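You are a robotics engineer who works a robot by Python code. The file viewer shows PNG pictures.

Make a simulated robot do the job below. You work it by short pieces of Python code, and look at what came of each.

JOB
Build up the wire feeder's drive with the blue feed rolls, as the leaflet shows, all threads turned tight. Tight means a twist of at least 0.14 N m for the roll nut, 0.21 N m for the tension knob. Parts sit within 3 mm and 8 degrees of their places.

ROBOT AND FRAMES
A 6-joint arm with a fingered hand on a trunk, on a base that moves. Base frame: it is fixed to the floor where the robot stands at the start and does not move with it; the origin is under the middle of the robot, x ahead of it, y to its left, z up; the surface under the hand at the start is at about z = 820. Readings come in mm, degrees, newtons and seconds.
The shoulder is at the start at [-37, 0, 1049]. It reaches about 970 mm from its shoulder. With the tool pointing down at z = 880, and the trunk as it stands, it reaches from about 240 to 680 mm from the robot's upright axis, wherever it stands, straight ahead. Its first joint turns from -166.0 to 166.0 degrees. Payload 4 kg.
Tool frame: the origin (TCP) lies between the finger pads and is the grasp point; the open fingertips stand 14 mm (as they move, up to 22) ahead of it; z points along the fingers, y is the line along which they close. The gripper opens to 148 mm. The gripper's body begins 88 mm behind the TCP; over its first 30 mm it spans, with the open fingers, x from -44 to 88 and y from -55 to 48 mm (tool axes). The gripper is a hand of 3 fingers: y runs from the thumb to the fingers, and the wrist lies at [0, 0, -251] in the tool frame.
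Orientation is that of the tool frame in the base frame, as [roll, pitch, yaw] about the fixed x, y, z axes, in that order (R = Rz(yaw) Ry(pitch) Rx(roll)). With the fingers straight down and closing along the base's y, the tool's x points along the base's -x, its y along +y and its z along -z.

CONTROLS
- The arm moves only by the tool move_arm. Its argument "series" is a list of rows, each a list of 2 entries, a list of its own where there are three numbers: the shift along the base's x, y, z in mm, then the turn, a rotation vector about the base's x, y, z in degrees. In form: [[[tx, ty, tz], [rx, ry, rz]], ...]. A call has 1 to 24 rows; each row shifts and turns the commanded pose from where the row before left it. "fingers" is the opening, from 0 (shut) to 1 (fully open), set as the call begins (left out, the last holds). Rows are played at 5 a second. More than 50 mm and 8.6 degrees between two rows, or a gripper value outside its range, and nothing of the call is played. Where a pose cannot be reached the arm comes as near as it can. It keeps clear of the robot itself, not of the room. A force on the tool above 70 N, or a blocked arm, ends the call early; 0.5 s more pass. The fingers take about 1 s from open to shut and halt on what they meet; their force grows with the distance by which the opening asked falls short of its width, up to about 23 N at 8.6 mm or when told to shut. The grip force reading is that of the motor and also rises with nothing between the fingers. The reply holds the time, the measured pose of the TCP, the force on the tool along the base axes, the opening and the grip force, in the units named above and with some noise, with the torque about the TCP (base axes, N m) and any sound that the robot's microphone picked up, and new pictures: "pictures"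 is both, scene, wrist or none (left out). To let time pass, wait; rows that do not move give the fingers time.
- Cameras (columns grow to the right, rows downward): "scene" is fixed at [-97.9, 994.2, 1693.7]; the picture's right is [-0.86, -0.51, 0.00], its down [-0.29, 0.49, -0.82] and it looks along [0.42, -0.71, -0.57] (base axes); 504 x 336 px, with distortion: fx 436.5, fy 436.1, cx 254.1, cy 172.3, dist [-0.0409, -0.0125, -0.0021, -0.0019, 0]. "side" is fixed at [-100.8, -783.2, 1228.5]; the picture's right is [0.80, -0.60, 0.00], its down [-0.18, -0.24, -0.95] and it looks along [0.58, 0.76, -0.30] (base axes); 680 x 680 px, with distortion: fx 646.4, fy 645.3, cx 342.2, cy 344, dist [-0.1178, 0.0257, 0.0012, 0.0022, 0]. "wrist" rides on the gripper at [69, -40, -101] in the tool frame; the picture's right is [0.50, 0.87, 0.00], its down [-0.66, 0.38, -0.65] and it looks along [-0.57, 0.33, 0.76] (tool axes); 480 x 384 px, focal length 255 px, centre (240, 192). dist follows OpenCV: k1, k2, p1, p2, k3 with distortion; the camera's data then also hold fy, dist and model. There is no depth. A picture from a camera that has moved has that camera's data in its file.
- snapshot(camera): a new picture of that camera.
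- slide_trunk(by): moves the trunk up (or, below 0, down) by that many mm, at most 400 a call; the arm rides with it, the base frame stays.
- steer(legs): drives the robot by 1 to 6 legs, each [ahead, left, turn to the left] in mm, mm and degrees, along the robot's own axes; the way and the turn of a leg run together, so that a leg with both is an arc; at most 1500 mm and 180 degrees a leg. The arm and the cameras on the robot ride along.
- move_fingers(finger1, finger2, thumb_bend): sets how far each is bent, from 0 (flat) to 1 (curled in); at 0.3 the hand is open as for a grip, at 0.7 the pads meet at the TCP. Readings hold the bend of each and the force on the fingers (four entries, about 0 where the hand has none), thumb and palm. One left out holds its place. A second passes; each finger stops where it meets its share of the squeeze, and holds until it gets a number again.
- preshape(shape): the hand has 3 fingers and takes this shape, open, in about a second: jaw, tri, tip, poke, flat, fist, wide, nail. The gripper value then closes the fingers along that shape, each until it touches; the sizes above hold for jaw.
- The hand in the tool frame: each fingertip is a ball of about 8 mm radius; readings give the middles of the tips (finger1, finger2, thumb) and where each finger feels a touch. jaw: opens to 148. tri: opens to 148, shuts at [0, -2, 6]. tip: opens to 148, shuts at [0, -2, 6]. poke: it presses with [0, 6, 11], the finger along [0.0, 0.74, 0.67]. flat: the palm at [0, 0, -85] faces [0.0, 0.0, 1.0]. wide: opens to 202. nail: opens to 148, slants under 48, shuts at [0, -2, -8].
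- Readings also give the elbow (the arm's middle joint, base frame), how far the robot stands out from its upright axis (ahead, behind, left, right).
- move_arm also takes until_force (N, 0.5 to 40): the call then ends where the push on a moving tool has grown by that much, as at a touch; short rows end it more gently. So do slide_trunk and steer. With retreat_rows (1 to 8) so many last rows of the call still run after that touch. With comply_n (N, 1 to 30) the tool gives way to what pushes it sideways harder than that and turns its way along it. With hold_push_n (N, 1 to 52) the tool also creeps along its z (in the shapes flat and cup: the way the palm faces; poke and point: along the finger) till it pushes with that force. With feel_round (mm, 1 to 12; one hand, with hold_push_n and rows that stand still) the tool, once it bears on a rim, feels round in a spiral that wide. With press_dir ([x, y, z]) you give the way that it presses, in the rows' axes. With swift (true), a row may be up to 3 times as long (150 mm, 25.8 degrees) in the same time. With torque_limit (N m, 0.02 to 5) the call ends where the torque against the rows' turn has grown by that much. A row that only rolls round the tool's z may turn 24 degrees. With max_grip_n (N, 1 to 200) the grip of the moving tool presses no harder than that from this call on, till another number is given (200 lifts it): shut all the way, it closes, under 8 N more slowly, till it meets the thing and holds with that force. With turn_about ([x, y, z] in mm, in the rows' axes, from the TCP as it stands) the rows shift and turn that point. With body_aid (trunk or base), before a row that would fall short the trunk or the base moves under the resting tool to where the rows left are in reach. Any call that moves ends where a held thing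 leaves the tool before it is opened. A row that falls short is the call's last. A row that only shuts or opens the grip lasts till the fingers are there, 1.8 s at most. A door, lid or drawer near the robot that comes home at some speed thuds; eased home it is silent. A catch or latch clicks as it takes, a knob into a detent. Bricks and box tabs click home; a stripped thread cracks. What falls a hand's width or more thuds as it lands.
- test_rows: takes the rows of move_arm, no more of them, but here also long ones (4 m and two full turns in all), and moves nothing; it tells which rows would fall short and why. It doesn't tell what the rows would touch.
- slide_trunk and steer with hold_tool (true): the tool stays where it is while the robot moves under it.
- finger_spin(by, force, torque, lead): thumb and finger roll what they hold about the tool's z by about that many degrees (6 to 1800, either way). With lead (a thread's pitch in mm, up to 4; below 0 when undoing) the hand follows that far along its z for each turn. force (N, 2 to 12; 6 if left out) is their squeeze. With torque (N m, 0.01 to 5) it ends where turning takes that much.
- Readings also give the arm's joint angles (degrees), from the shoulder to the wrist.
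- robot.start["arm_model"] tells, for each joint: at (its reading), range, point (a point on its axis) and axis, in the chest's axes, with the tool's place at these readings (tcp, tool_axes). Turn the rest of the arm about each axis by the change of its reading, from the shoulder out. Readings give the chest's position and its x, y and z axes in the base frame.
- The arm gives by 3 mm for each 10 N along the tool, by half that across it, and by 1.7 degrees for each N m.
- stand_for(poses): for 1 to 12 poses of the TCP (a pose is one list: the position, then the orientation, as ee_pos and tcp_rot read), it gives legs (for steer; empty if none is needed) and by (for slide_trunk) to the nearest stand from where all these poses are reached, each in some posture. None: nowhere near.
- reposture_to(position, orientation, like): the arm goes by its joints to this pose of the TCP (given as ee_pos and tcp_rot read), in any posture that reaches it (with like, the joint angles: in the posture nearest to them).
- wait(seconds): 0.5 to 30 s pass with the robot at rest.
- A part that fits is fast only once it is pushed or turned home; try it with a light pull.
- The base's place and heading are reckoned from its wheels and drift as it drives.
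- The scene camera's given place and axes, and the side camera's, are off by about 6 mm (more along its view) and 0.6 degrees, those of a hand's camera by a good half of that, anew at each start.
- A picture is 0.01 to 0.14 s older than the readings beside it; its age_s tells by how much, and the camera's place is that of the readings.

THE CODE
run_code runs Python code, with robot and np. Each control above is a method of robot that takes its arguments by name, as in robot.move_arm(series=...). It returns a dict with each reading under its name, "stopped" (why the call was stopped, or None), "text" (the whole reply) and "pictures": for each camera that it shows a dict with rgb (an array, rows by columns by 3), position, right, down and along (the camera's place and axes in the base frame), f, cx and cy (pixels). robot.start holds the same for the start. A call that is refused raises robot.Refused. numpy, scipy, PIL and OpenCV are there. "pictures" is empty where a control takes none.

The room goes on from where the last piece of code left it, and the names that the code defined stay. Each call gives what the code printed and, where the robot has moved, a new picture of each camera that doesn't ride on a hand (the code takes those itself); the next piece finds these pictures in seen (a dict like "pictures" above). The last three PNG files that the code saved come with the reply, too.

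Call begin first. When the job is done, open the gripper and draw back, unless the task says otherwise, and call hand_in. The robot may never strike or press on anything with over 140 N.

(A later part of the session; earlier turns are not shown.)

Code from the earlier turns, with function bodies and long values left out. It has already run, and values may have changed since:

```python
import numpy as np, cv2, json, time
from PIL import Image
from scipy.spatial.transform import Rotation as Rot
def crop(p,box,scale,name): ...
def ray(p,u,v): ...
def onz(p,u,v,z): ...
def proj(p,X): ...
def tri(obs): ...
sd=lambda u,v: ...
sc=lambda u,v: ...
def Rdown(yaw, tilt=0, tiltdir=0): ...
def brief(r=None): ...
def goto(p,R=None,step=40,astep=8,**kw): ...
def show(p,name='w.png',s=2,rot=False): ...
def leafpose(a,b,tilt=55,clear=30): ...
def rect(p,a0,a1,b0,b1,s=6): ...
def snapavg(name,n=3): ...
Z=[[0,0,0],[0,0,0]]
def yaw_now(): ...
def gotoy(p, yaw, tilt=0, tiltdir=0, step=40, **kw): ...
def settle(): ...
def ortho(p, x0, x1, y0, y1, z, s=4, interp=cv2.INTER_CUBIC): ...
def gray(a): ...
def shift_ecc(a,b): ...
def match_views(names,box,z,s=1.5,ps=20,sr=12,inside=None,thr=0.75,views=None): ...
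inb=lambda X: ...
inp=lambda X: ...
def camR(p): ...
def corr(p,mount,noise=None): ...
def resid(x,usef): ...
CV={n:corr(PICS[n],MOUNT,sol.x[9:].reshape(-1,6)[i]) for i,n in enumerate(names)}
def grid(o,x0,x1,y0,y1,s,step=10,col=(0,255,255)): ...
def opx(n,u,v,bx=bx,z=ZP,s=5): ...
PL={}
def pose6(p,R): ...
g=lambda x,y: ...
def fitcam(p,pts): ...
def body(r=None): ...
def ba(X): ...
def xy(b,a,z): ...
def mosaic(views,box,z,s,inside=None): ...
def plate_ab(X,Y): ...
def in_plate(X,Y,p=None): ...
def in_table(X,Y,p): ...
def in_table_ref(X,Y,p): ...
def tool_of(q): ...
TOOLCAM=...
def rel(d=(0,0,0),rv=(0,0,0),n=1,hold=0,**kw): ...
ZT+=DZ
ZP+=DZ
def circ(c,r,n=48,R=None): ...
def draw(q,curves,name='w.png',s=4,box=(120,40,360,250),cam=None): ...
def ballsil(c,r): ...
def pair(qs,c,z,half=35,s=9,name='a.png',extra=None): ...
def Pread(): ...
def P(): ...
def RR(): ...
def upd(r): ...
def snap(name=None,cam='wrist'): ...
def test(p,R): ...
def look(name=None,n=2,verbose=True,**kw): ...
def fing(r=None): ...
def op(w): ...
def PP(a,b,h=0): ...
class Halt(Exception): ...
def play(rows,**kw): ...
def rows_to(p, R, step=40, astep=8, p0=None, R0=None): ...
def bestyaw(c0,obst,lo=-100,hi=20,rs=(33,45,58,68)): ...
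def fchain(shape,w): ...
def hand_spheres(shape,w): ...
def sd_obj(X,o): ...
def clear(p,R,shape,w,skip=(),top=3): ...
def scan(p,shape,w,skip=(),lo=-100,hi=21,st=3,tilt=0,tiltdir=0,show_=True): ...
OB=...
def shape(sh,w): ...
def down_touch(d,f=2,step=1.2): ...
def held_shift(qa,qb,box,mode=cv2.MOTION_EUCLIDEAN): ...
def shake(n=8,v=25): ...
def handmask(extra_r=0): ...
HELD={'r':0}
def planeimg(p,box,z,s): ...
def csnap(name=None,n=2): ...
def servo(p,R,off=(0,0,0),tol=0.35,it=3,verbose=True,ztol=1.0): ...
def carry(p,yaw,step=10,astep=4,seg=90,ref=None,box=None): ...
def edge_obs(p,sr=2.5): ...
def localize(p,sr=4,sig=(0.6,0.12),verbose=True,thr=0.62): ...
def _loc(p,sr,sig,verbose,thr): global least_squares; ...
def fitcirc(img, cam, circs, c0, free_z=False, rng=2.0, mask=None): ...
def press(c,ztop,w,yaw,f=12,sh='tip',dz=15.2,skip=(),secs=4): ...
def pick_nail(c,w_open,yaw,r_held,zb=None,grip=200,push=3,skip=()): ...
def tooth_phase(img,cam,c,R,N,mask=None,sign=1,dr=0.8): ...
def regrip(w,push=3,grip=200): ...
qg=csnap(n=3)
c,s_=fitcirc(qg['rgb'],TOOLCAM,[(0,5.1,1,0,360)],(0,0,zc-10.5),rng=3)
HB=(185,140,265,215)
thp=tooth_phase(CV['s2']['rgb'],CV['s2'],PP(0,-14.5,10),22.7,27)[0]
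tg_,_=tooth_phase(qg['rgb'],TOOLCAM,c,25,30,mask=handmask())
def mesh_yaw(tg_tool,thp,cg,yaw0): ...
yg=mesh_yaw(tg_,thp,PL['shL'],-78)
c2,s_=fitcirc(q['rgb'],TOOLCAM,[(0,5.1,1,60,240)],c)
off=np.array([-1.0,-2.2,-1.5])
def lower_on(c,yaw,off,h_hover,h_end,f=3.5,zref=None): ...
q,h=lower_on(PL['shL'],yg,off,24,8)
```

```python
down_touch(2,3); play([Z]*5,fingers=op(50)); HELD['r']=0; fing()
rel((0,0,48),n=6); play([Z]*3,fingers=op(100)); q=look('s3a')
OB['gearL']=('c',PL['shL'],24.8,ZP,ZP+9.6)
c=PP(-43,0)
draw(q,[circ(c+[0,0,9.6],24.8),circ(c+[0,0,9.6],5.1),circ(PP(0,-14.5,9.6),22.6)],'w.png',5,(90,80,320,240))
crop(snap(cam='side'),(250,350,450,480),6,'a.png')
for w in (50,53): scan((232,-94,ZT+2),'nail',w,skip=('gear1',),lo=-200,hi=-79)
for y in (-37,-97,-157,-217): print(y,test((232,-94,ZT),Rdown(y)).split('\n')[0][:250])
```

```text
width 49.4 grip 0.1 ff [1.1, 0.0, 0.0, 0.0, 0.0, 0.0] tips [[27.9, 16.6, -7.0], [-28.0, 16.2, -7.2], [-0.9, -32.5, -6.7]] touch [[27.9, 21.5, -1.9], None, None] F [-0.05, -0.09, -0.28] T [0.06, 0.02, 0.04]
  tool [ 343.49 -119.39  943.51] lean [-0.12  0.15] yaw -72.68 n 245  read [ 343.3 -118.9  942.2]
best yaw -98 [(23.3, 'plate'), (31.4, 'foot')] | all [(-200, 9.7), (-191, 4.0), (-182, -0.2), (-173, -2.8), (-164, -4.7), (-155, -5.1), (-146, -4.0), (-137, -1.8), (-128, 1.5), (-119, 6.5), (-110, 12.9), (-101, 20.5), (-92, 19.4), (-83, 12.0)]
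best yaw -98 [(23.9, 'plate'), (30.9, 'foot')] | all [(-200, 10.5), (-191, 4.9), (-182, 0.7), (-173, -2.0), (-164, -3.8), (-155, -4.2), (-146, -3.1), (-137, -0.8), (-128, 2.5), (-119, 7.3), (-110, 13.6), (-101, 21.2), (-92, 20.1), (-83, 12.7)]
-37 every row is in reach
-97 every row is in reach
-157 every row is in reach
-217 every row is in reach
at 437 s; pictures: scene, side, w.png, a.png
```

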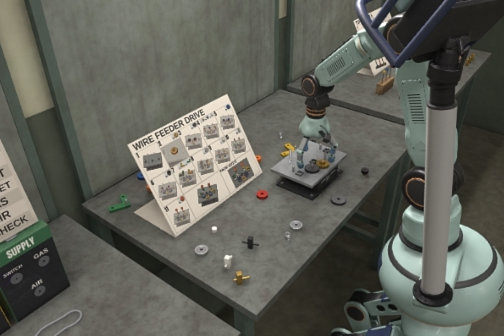

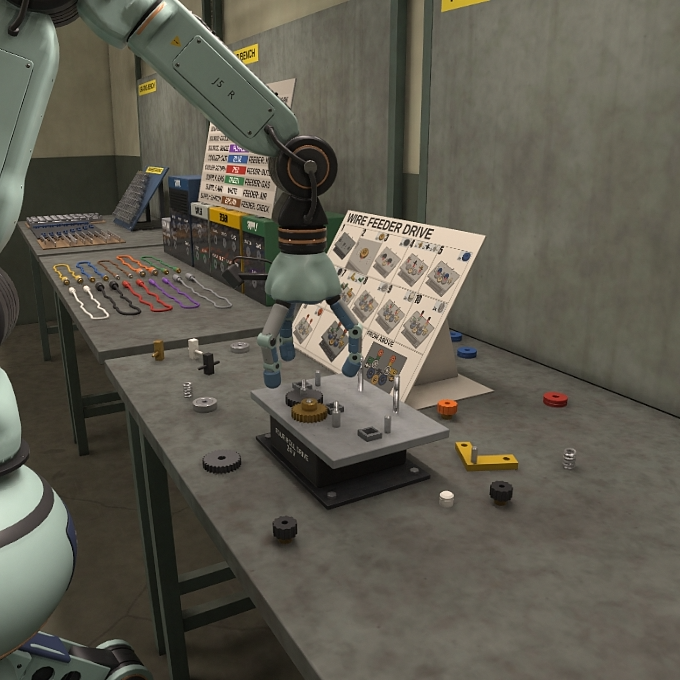

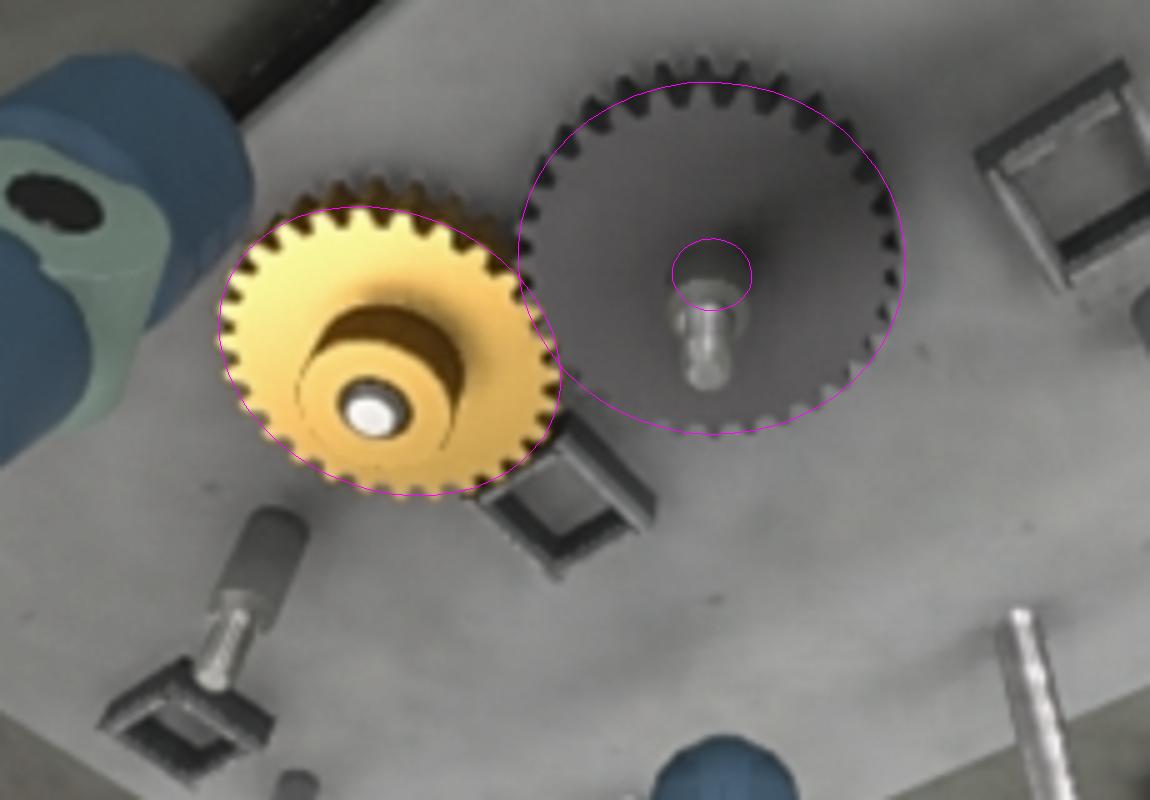

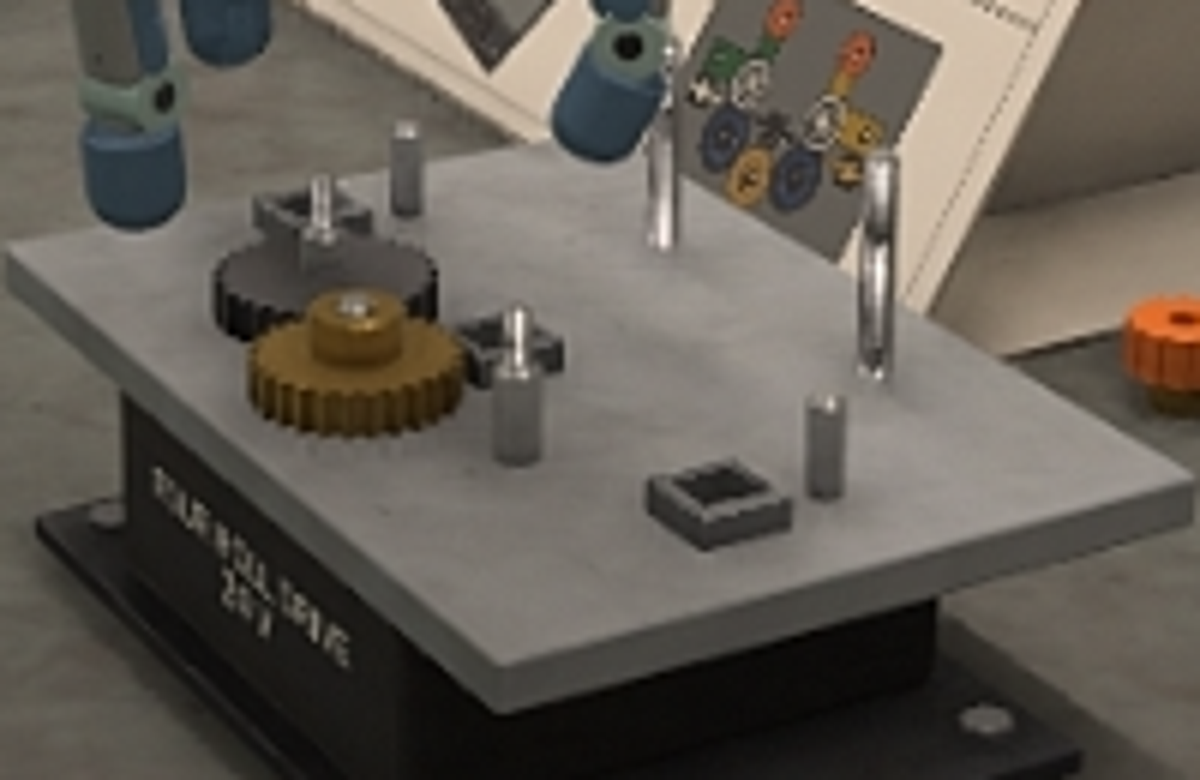

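```python
gotoy(np.r_[P()[:2],975],-97); gotoy((240,-94,975),-97); gotoy((236,-94,935),-97,fingers=op(70)); settle(); qa=look()
pk=pair([qa],(232,-94),ZT+9.6,half=35,s=10)
c,s_=fitcirc(qa['rgb'],qa,[(0,5.1,1,0,360)],(232,-94,ZT+9.6),rng=4); print(c,s_)
print(tooth_phase(qa['rgb'],qa,c,24.8,30))
for h in (7,9): print(h,end=' '); scan(PP(43,0,h),'nail',48,skip=('shR',),lo=-160,hi=-38,st=2)
```

```text
tool [236.44 -93.9  935.36] lean [ 0.05 -0.02] yaw -96.99 n 179  read [235.7 -94.1 935.5]
[231.7  -92.7  830.07] 0.8898112
(np.float64(11.77623180083176), (np.float64(102.74137931318371), 30))
7 best yaw -124 [(1.7, 'pinion'), (1.9, 'sockR')] | all [(-160, -8.9), (-154, -6.8), (-148, -3.8), (-142, -3.8), (-136, -3.1), (-130, -1.0), (-124, 1.7), (-118, 0.4), (-112, -0.0), (-106, 0.4), (-100, 1.1), (-94, 0.2), (-88, -0.6), (-82, -2.8), (-76, -3.8), (-70, -3.8), (-64, -6.3), (-58, -8.9), (-52, -9.5), (-46, -9.6), (-40, -8.9)]
9 best yaw -122 [(2.9, 'sockR'), (3.7, 'pinion')] | all [(-160, -7.6), (-154, -5.6), (-148, -2.3), (-142, -1.8), (-136, -1.3), (-130, 0.4), (-124, 2.8), (-118, 2.1), (-112, 1.8), (-106, 2.2), (-100, 2.7), (-94, 2.0), (-88, 0.7), (-82, -1.1), (-76, -1.8), (-70, -1.8), (-64, -5.1), (-58, -7.2), (-52, -8.2), (-46, -8.4), (-40, -7.6)]
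at 441 s; pictures: scene, side, a.png
```

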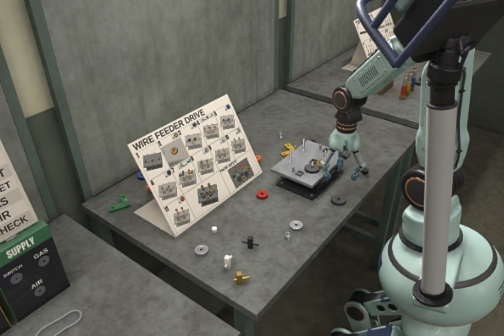

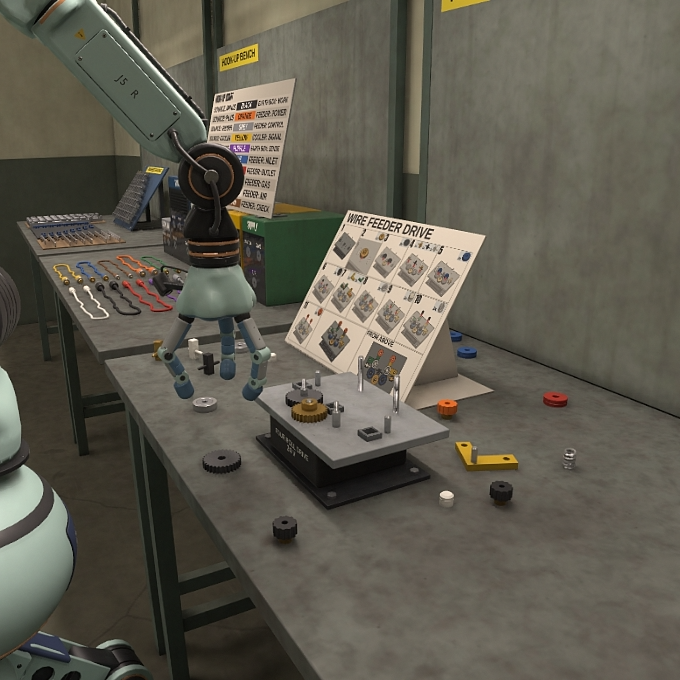

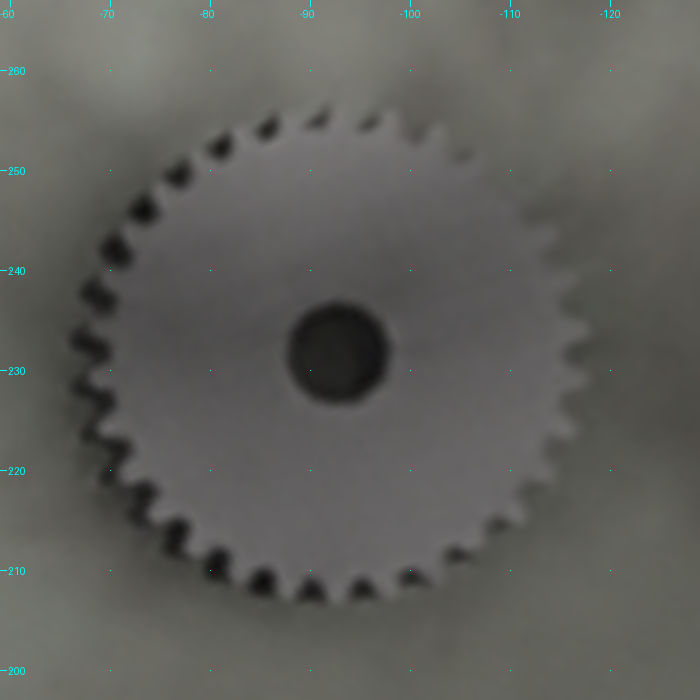

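```python
def pick_nail(c,w_open,yaw,r_held,zb=None,grip=200,push=3,skip=(),hover=36):
    zb=ZT if zb is None else zb
    c=np.array(c[:2],float); print('clear',clear(np.r_[c,zb+1],Rdown(yaw),'nail',w_open,skip))
    shape('nail',w_open); gotoy(np.r_[c,max(P()[2],zb+50)],yaw); gotoy(np.r_[c,zb+hover],yaw,step=20); servo(np.r_[c,zb+hover],Rdown(yaw),tol=0.45,it=2)
    dz=max(0,(w_open-48)*0.75)
    gotoy(np.r_[c,zb+dz+6],yaw,step=10); q=servo(np.r_[c,zb+dz+6],Rdown(yaw),tol=0.45,it=1,ztol=2)
    down_touch(10,2); print('touch at',P()[2]-zb)
    if w_open>49: play([Z]*4,fingers=op(47.5)); down_touch(4,2)
    play([Z]*3,hold_push_n=push)
    r=play([Z]*8,fingers=0.0,max_grip_n=grip,hold_push_n=push); fing(); HELD['r']=r_held
    q=look(); zc=q['T'][2]-zb
    r=rel((0,0,8),n=3,hold=2); fing()
    return zc
def touch_centre(n=4):
    T=[]
    for i in range(n):
        t=settle().get('touch')
        if t and all(x is not None for x in t[:3]): T.append(t[:3])
    T=np.mean(T,0); A=np.c_[2*T[:,:2],np.ones(3)]; s=np.linalg.solve(A,(T[:,:2]**2).sum(1))
    return s[:2],np.sqrt(s[2]+s[0]**2+s[1]**2),T[:,2]
zc=pick_nail((231.7,-92.7),52,-97,28,skip=('gear1',)); del OB['gear1']
qg=csnap(n=3); c,s_=fitcirc(qg['rgb'],TOOLCAM,[(0,5.1,1,0,360)],(0,0,zc-10),rng=3); print(zc,c,s_,touch_centre())
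draw(qg,[circ(c,24.8),circ(c,5.1),circ(c+[0,0,9.6],24.8)],'w.png',6,(160,120,320,240),cam=TOOLCAM)
```

```text
clear [(25.1, 'plate'), (31.7, 'foot'), (35.7, 'pinion')]
  servo err [ 0.41 -0.11 -0.16] rot [-0.02 -0.13  0.03] iters 2 n 139 med 0.26
  servo err [-0.17  0.23  0.62] rot [-0.05 -0.32  0.08] iters 0 n 115 med 0.32
STOPPED stopped in row 7: the force on the tool changed by as much as was asked; the commanded pose now lies on the row's line, as far along as the tool got
touch at 2.634519764982315
STOPPED stopped in row 4: the force on the tool changed by as much as was asked; the commanded pose now lies on the row's line, as far along as the tool got
  width 40.5 grip 23.7 ff [19.6, 19.7, 0.0, 0.0, 22.6, 0.0] tips [[24.7, 14.5, -8.8], [-23.7, 13.7, -8.8], [-0.6, -26.9, -8.7]] touch [[19.2, 11.7, -8.5], [-19.1, 13.1, -7.6], [1.0, -23.2, -5.3]] F [-0.71, 0.15, 2.14] T [0.02, 0.1, 0.04]
  tool [231.49 -92.55 819.17] lean [-0.24  0.09] yaw -97.04 n 81  read [230.7 -91.6 819. ]
  width 40.0 grip 23.3 ff [18.8, 19.2, 0.1, 0.0, 19.7, 0.1] tips [[24.7, 14.5, -8.8], [-23.7, 13.7, -8.8], [0.3, -26.8, -9.0]] touch [[19.5, 11.9, -8.0], [-18.8, 13.0, -7.0], [1.5, -22.3, -5.3]] F [0.07, 0.14, -0.83] T [0.01, 0.0, 0.03]
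-1.2955609721552719 [ -0.4   0.4 -11.3] 0.96128327 (array([0.19, 0.83]), np.float64(22.796675437547687), array([-7.98, -6.95, -6.17]))
at 458 s; pictures: scene, side, w.png
```

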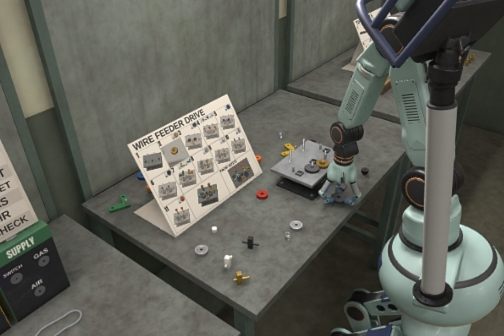

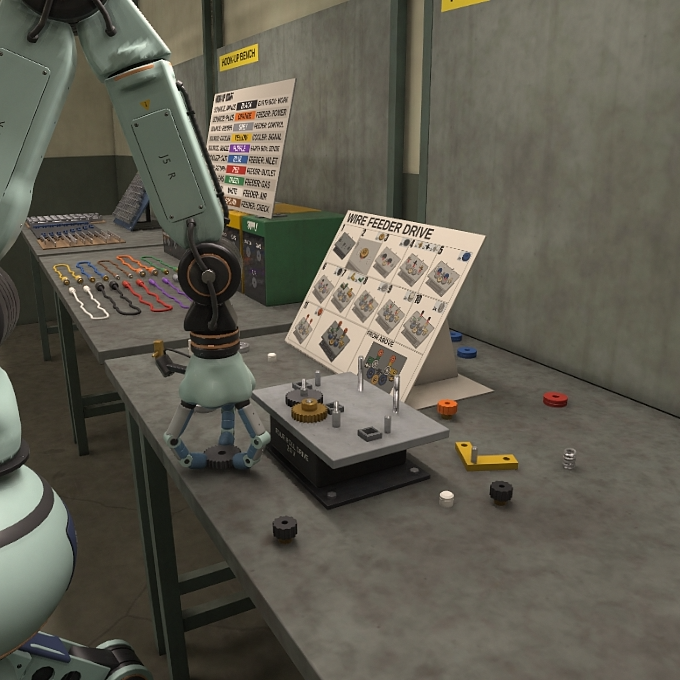

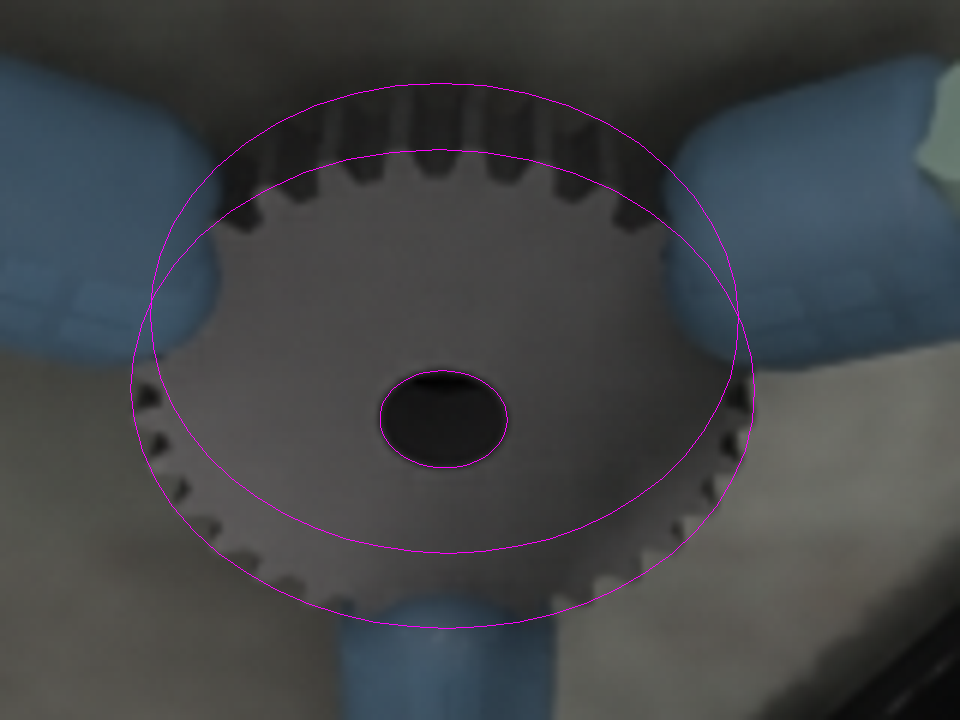

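```python
off=np.array([-0.2,0.5,-1.6])
thp=tooth_phase(CV['s3a']['rgb'],CV['s3a'],PP(0,-14.5,9.6),22.6,27)[0]
tg_,_=tooth_phase(qg['rgb'],TOOLCAM,c,24.8,30,mask=handmask()); print('pinion',thp,'gear in tool',tg_,_)
yg=mesh_yaw(tg_,thp,PL['shR'],-118); print(yg)
carry(np.r_[P()[:2],945],-97)
carry(np.r_[PL['shR'][:2],945],yg)
q=look(n=3); c2,s_=fitcirc(q['rgb'],TOOLCAM,[(0,5.1,1,60,240)],c); print(c2,s_)
if np.linalg.norm(c2-c)<0.8:
    q,h=lower_on(PL['shR'],yg,off,36,24)
    q,h=lower_on(PL['shR'],yg,off,24,8)
draw(q,[],'w.png')
```

```text
pinion 3.9793292208267865 gear in tool 11.930417624466005 (np.float64(37.466368801487064), 29)
-122.50000000000009
   at [232. -92. 886.] w 40.0 ff 18.8 20.3 19.3
   at [232. -92. 944.] w 40.0 ff 19.1 20.3 19.1
   at [ 282. -149.  944.] w 40.0 ff 19.1 20.2 19.2
   at [ 332. -206.  945.] w 39.3 ff 19.8 18.5 18.9
  tool [ 333.13 -206.45  944.63] lean [ 0.14 -0.23] yaw -122.39 n 218  read [ 331.9 -205.7  945. ]
[ -0.    0.8 -11.3] 0.8403959
  servo err [ 0.39 -0.21 -0.13] rot [-0.02 -0.01  0.2 ] iters 3 n 268 med 0.12
  width 39.4 grip 22.6 ff [19.9, 19.2, 0.1, 0.0, 18.6, 0.0] tips [[24.0, 15.2, -9.0], [-23.8, 14.2, -8.5], [0.3, -26.8, -9.0]] touch [[19.7, 13.0, -8.1], [-19.0, 12.6, -7.6], [0.4, -21.5, -7.2]] F [-0.13, -0.01, -1.17] T [-0.04, 0.01, 0.0]
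  tool [ 331.01 -206.14  913.35] lean [-0.01  0.05] yaw -122.7 n 463  read [ 329.9 -206.2  913.7]
bottom height 24.29 xy err [-0.82 -0.48]
  servo err [-0.08  0.01  0.12] rot [-0.04 -0.    0.21] iters 0 n 465 med 0.14
  width 39.4 grip 22.6 ff [19.7, 19.4, 0.0, 0.0, 19.0, 0.0] tips [[24.0, 15.2, -9.0], [-23.8, 14.2, -8.5], [0.3, -26.8, -9.0]] touch [[19.9, 12.7, -7.0], [-20.2, 13.3, -6.9], [1.2, -22.0, -5.9]] F [-0.27, 0.16, -1.1] T [-0.01, 0.06, 0.03]
  tool [ 331.54 -205.46  897.85] lean [0.02 0.04] yaw -122.7 n 402  read [ 330.6 -205.6  897.1]
bottom height 8.78 xy err [-0.3  0.2]
at 477 s; pictures: scene, side, w.png
```

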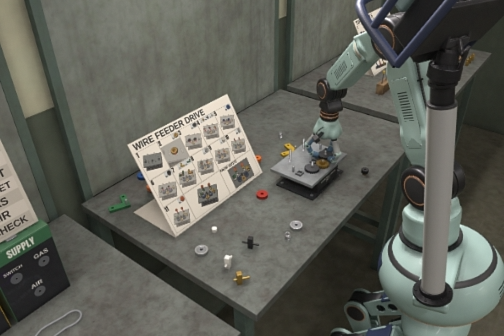

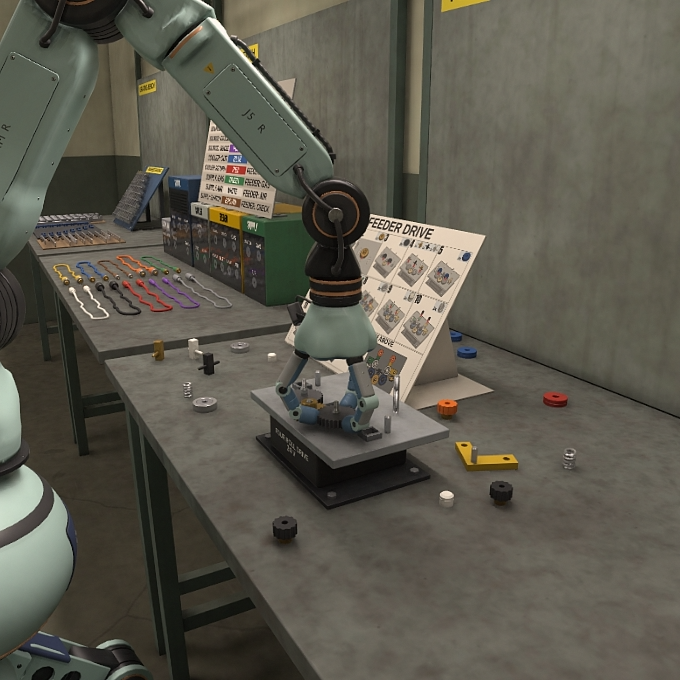

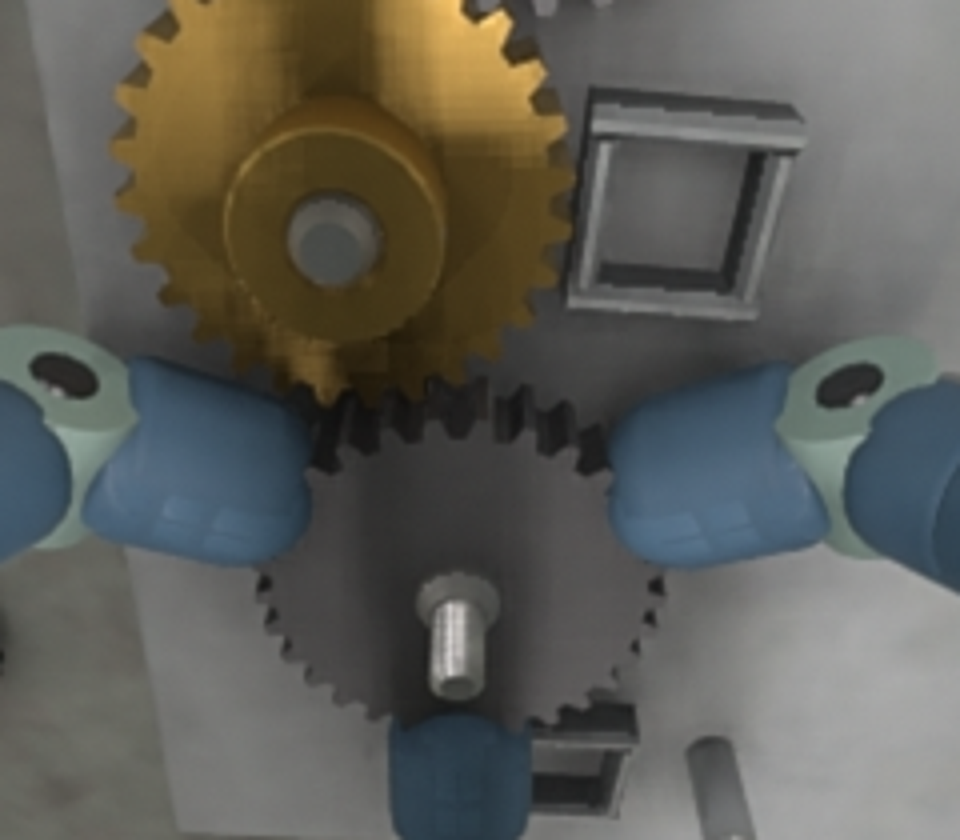

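```python
down_touch(1.2,3); play([Z]*5,fingers=op(50)); HELD['r']=0; fing()
rel((0,0,55),n=7); play([Z]*3,fingers=op(100)); q=look('s3b')
OB['gearR']=('c',PL['shR'],24.8,ZP,ZP+9.6)
draw(q,[circ(PP(43,0,9.6),24.8),circ(PP(0,-14.5,9.6),22.6)],'w.png',4,(90,0,340,220))
gotoy(np.r_[P()[:2],990],-122); gotoy((350,300,990),-122); gotoy((350,320,915),-122); settle(); qa=look('ga')
gotoy((360,300,915),-10); settle(); qb=look('gb')
bx_=(290,420,200,400)
Image.fromarray(np.vstack([grid(ortho(qq,*bx_,ZT+36,6),*bx_,6) for qq in (qa,qb)])).save('a.png')
```

```text
width 50.0 grip 0.1 ff [0.0, 0.1, 0.1, 0.1, 0.0, 0.1] tips [[29.7, 16.0, -7.1], [-28.1, 16.7, -6.9], [-1.1, -32.4, -7.1]] touch None F [0.04, 0.1, -0.29] T [0.0, 0.04, 0.01]
  tool [ 332.16 -205.18  951.15] lean [-0.07  0.01] yaw -122.7 n 324  read [ 330.6 -204.3  951.4]
  tool [351.19 320.05 915.03] lean [0.02 0.24] yaw -122.36 n 548  read [349.9 320.3 915.2]
  tool [360.24 299.82 916.2 ] lean [-0.07 -0.01] yaw -10.01 n 100  read [360.  300.3 916.1]
at 493 s; pictures: scene, side, w.png, a.png
```

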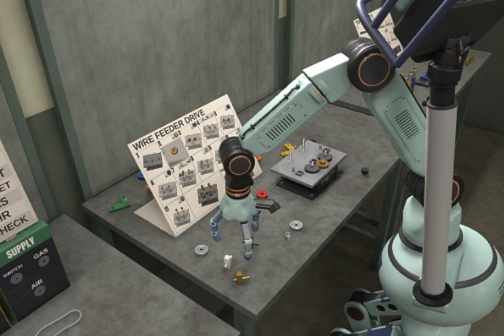

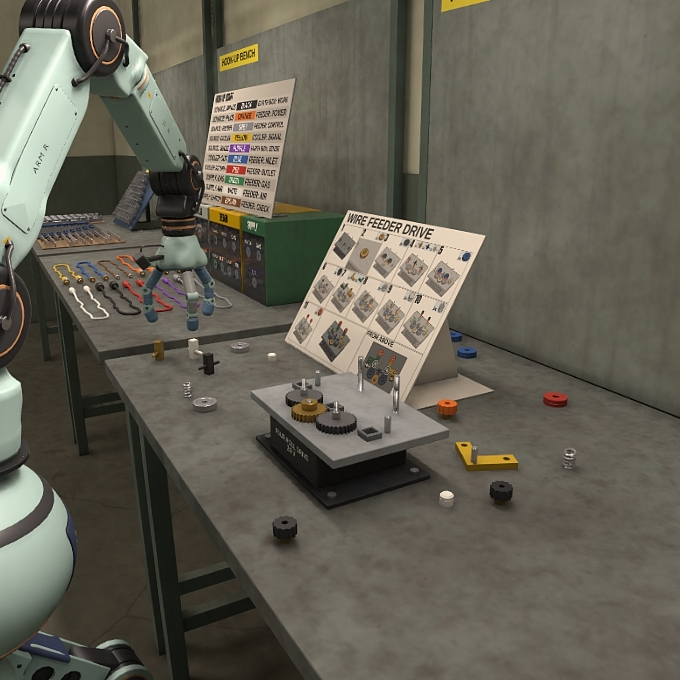

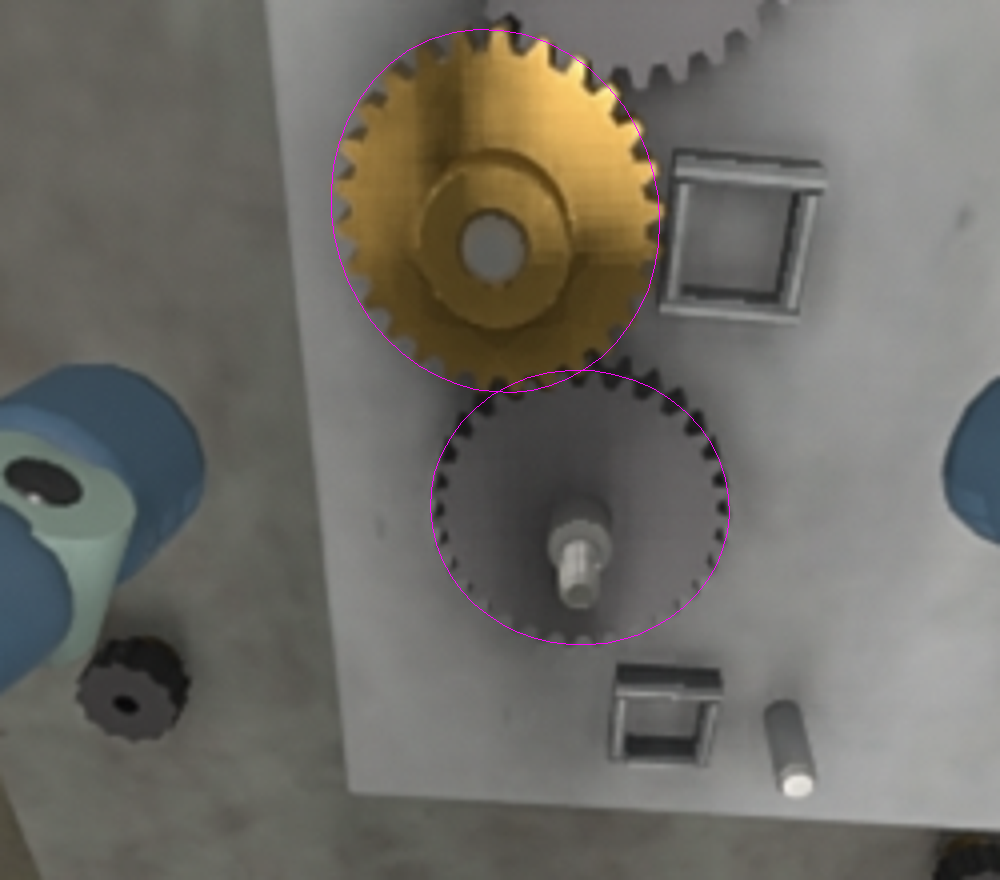

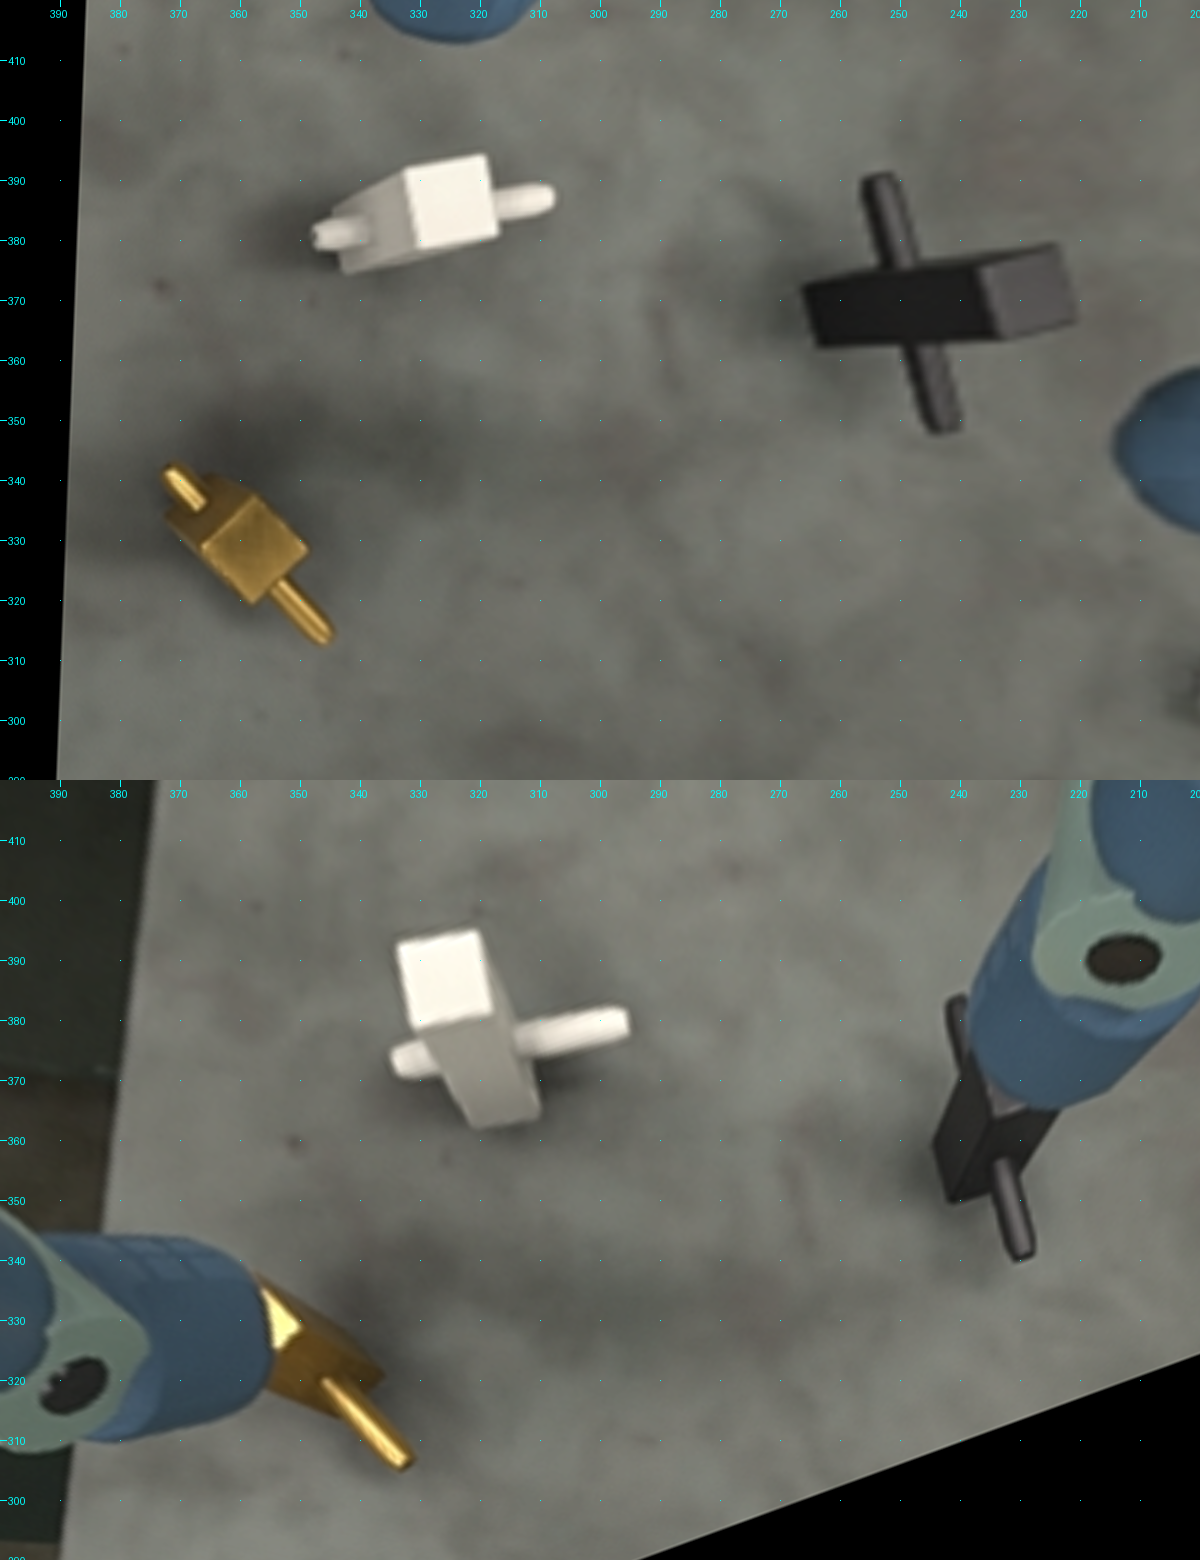

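```python
ga=lambda u,v:opx(qa,u,v,bx_,ZT+36,6); gb=lambda u,v:opx(qb,u,v-780,bx_,ZT+36,6)
W4=[tri([ga(*a),gb(*b)])[0] for a,b in [((404,169),(396,943)),((486,154),(479,930)),((499,236),(494,1014)),((418,250),(412,1028))]]
print(np.array(W4)-[0,0,ZT],np.mean(W4,0))
print('white noses',tri([ga(555,197),gb(629,1019)])[0]-[0,0,ZT],tri([ga(314,237),gb(392,1064)])[0]-[0,0,ZT])
print('brass nose',tri([ga(328,639),gb(408,1466)])[0]-[0,0,ZT],'black',tri([ga(946,432),gb(1025,1258)])[0]-[0,0,ZT],tri([ga(877,173),gb(956,997)])[0]-[0,0,ZT])
for n,pts in dict(brass=[(254,494),(309,549),(253,604),(200,548)],black=[(979,261),(1057,243),(1076,321),(999,339)]).items():
    X=np.array([onz(*ga(*p),np.mean(W4,0)[2]) for p in pts]); d=np.diff(np.vstack([X,X[:1]]),axis=0); print(n,X.mean(0),np.linalg.norm(d,axis=1),np.degrees(np.arctan2(d[:,1],d[:,0])))
for nm,a in (('L',-87.8),('C',0),('R',87.8)):
    print(nm,[(int(y),clear(PP(a,19.3,34),Rdown(y),'tip',24,skip=('sock','plate'),top=1)[0]) for y in np.arange(-127.1,-7,30)])
# socket centres from the near views
bs=(330,385,-275,-60)
Image.fromarray(np.vstack([grid(ortho(CV[n],*bs,ZP+7,6),*bs,6) for n in ('s3b','s3a','P4','P5')])).save('a.png')
```

```text
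[[391.52 333.36  37.87]
 [393.98 319.75  37.53]
 [380.47 317.38  37.02]
 [378.09 330.89  37.19]] [386.01 325.34 857.87]
white noses [390.56 297.4   17.88] [383.19 341.68  16.45]
brass nose [308.18 338.87  16.04] black [346.92 223.69  16.42] [395.3  236.68  16.68]
brass [328.78 358.02 857.87] [12.85 12.97 12.74 12.62] [-135.    134.48   43.42  -45.  ]
black [371.37 230.16 857.87] [13.23 13.27 13.07 13.31] [ -77.01 -166.31  103.16   14.38]
L [(-127, (2.1, 'pivL')), (-97, (11.5, 'pivL')), (-67, (2.2, 'pivL')), (-37, (-2.6, 'pivL')), (-7, (2.1, 'pivL'))]
C [(-127, (4.6, 'pinionhub')), (-97, (1.2, 'pinionhub')), (-67, (4.6, 'pinionhub')), (-37, (4.1, 'shL')), (-7, (4.6, 'pinionhub'))]
R [(-127, (2.2, 'pivR')), (-97, (11.5, 'pivR')), (-67, (2.1, 'pivR')), (-37, (-2.6, 'pivR')), (-7, (2.2, 'pivR'))]
at 493 s; pictures: a.png
```

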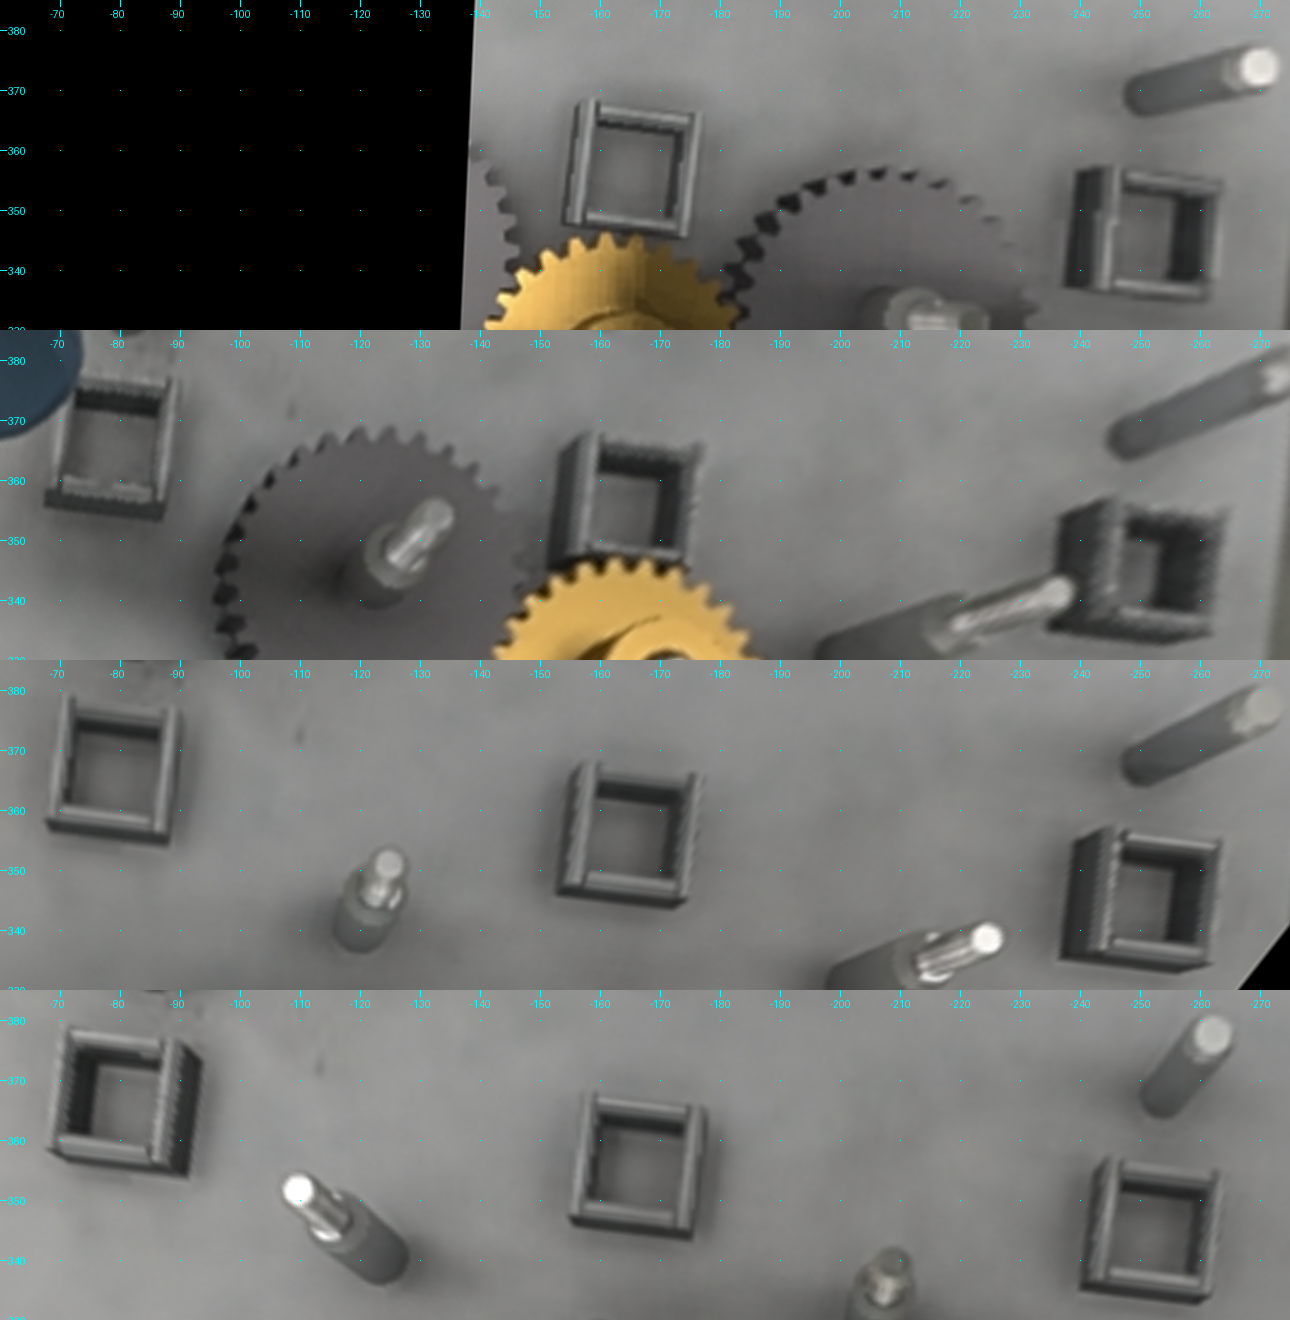

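```python
SOCK={'L':np.array([367.6,-79.2]),'C':np.array([356.8,-166.0]),'R':np.array([346.0,-252.8])}
def azv(a): return np.array([np.cos(np.radians(a)),np.sin(np.radians(a)),0])
def guide_wire(c,R,long=28.2,short=16.5,H=37.4):
    # c: centre of the foot; R: x along the long nose, z up
    h=6.55; sq=np.array([[h,h],[-h,h],[-h,-h],[h,-h],[h,h]]); L=[np.c_[sq,np.zeros(5)],np.c_[sq,np.full(5,H)]]+[np.array([[*s,0],[*s,H]]) for s in sq[:4]]
    for x in (long,-short): L.append(circ((x,0,16.5),2.3,R=Rot.from_euler('y',90,degrees=True)))
    L.append(np.array([[long,0,16.5],[h,0,16.5]]));L.append(np.array([[-short,0,16.5],[-h,0,16.5]]))
    return [np.array(c)+R.apply(l) for l in L]
def pick_tip(c,w_open,yaw,ztcp,r_held,skip=(),soft=5,grip=200,hover=None,lift=8):
    c=np.array(c[:2],float); print('clear',clear(np.r_[c,ztcp],Rdown(yaw),'tip',w_open,skip))
    hover=ztcp+26 if hover is None else hover
    shape('tip',w_open); gotoy(np.r_[c,max(P()[2],hover+15)],yaw); gotoy(np.r_[c,hover],yaw,step=20); servo(np.r_[c,hover],Rdown(yaw),tol=0.45,it=2)
    r=rel((0,0,ztcp-P()[2]),n=int(np.ceil((hover-ztcp)/3)),until_force=3)
    q0=servo(np.r_[c,ztcp],Rdown(yaw),tol=0.35,it=2,ztol=0.8)
    play([Z]*8,fingers=0.0,max_grip_n=soft); fing()
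    play([Z]*5,fingers=0.0,max_grip_n=grip); fing(); HELD['r']=r_held
    q=look()
    if lift: rel((0,0,lift),n=3,hold=2); fing()
    return q0,q
def to_tool(q,X): return q['TR'].inv().apply(np.array(X)-q['T'])
cb=np.array([328.8,358.0,ZT]); yp=43.8; Rg=Rot.from_euler('z',-136.2,degrees=True)
q0,q1=pick_tip(cb-1.5*azv(yp-90),26,yp,ZT+36,14,skip=('gbrass',)); del OB['gbrass']
q2=csnap(n=3); Wt=[to_tool(q1,l) for l in guide_wire(cb,Rg)]
Image.fromarray(np.hstack([draw(q0,guide_wire(cb,Rg),None,6,(170,95,300,225)),draw(q2,Wt,None,6,(170,95,300,225),cam=TOOLCAM)])).save('w.png')
```

```text
clear [(17.0, 'gwhite'), (83.3, 'gblack'), (104.7, 'bear2')]
  servo err [0.09 0.35 0.62] rot [-0.2   0.4  -0.02] iters 2 n 81 med 0.38
  servo err [ 0.4   0.71 -0.01] rot [-0.07 -0.13 -0.08] iters 2 n 63 med 0.56
  width 12.6 grip 4.6 ff [4.1, 4.5, 0.0, 0.0, 3.9, 0.0] tips [[12.7, 6.5, 5.7], [-13.4, 7.0, 5.5], [0.4, -14.3, 6.1]] touch [[7.6, 6.4, 6.1], [-7.8, 6.1, 5.8], [-0.4, -8.7, 6.4]] F [-0.11, -0.03, 0.11] T [-0.01, 0.01, 0.0]
  width 12.0 grip 22.7 ff [21.2, 21.7, 0.0, 0.0, 11.6, 0.0] tips [[11.6, 4.9, 4.9], [-12.0, 3.0, 4.0], [0.2, -5.2, 2.0]] touch [[6.8, 4.0, 5.1], [-7.9, 3.1, 3.3], [-0.1, -0.6, 2.6]] F [0.07, -0.21, 0.25] T [-0.01, 0.0, 0.01]
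  tool [327.46 358.42 856.29] lean [-0.11  0.04] yaw 43.84 n 84  read [326.8 358.9 856.2]
  width 12.0 grip 22.8 ff [23.4, 24.2, 0.0, 0.0, 7.5, 0.0] tips [[11.6, 4.9, 4.9], [-12.5, 3.4, 4.4], [0.2, -5.2, 2.0]] touch [[5.9, 4.8, 5.5], [-6.5, 3.6, 4.0], [0.3, -0.9, 3.6]] F [-0.01, -0.01, -0.58] T [-0.02, 0.0, -0.02]
at 509 s; pictures: scene, side, w.png
```

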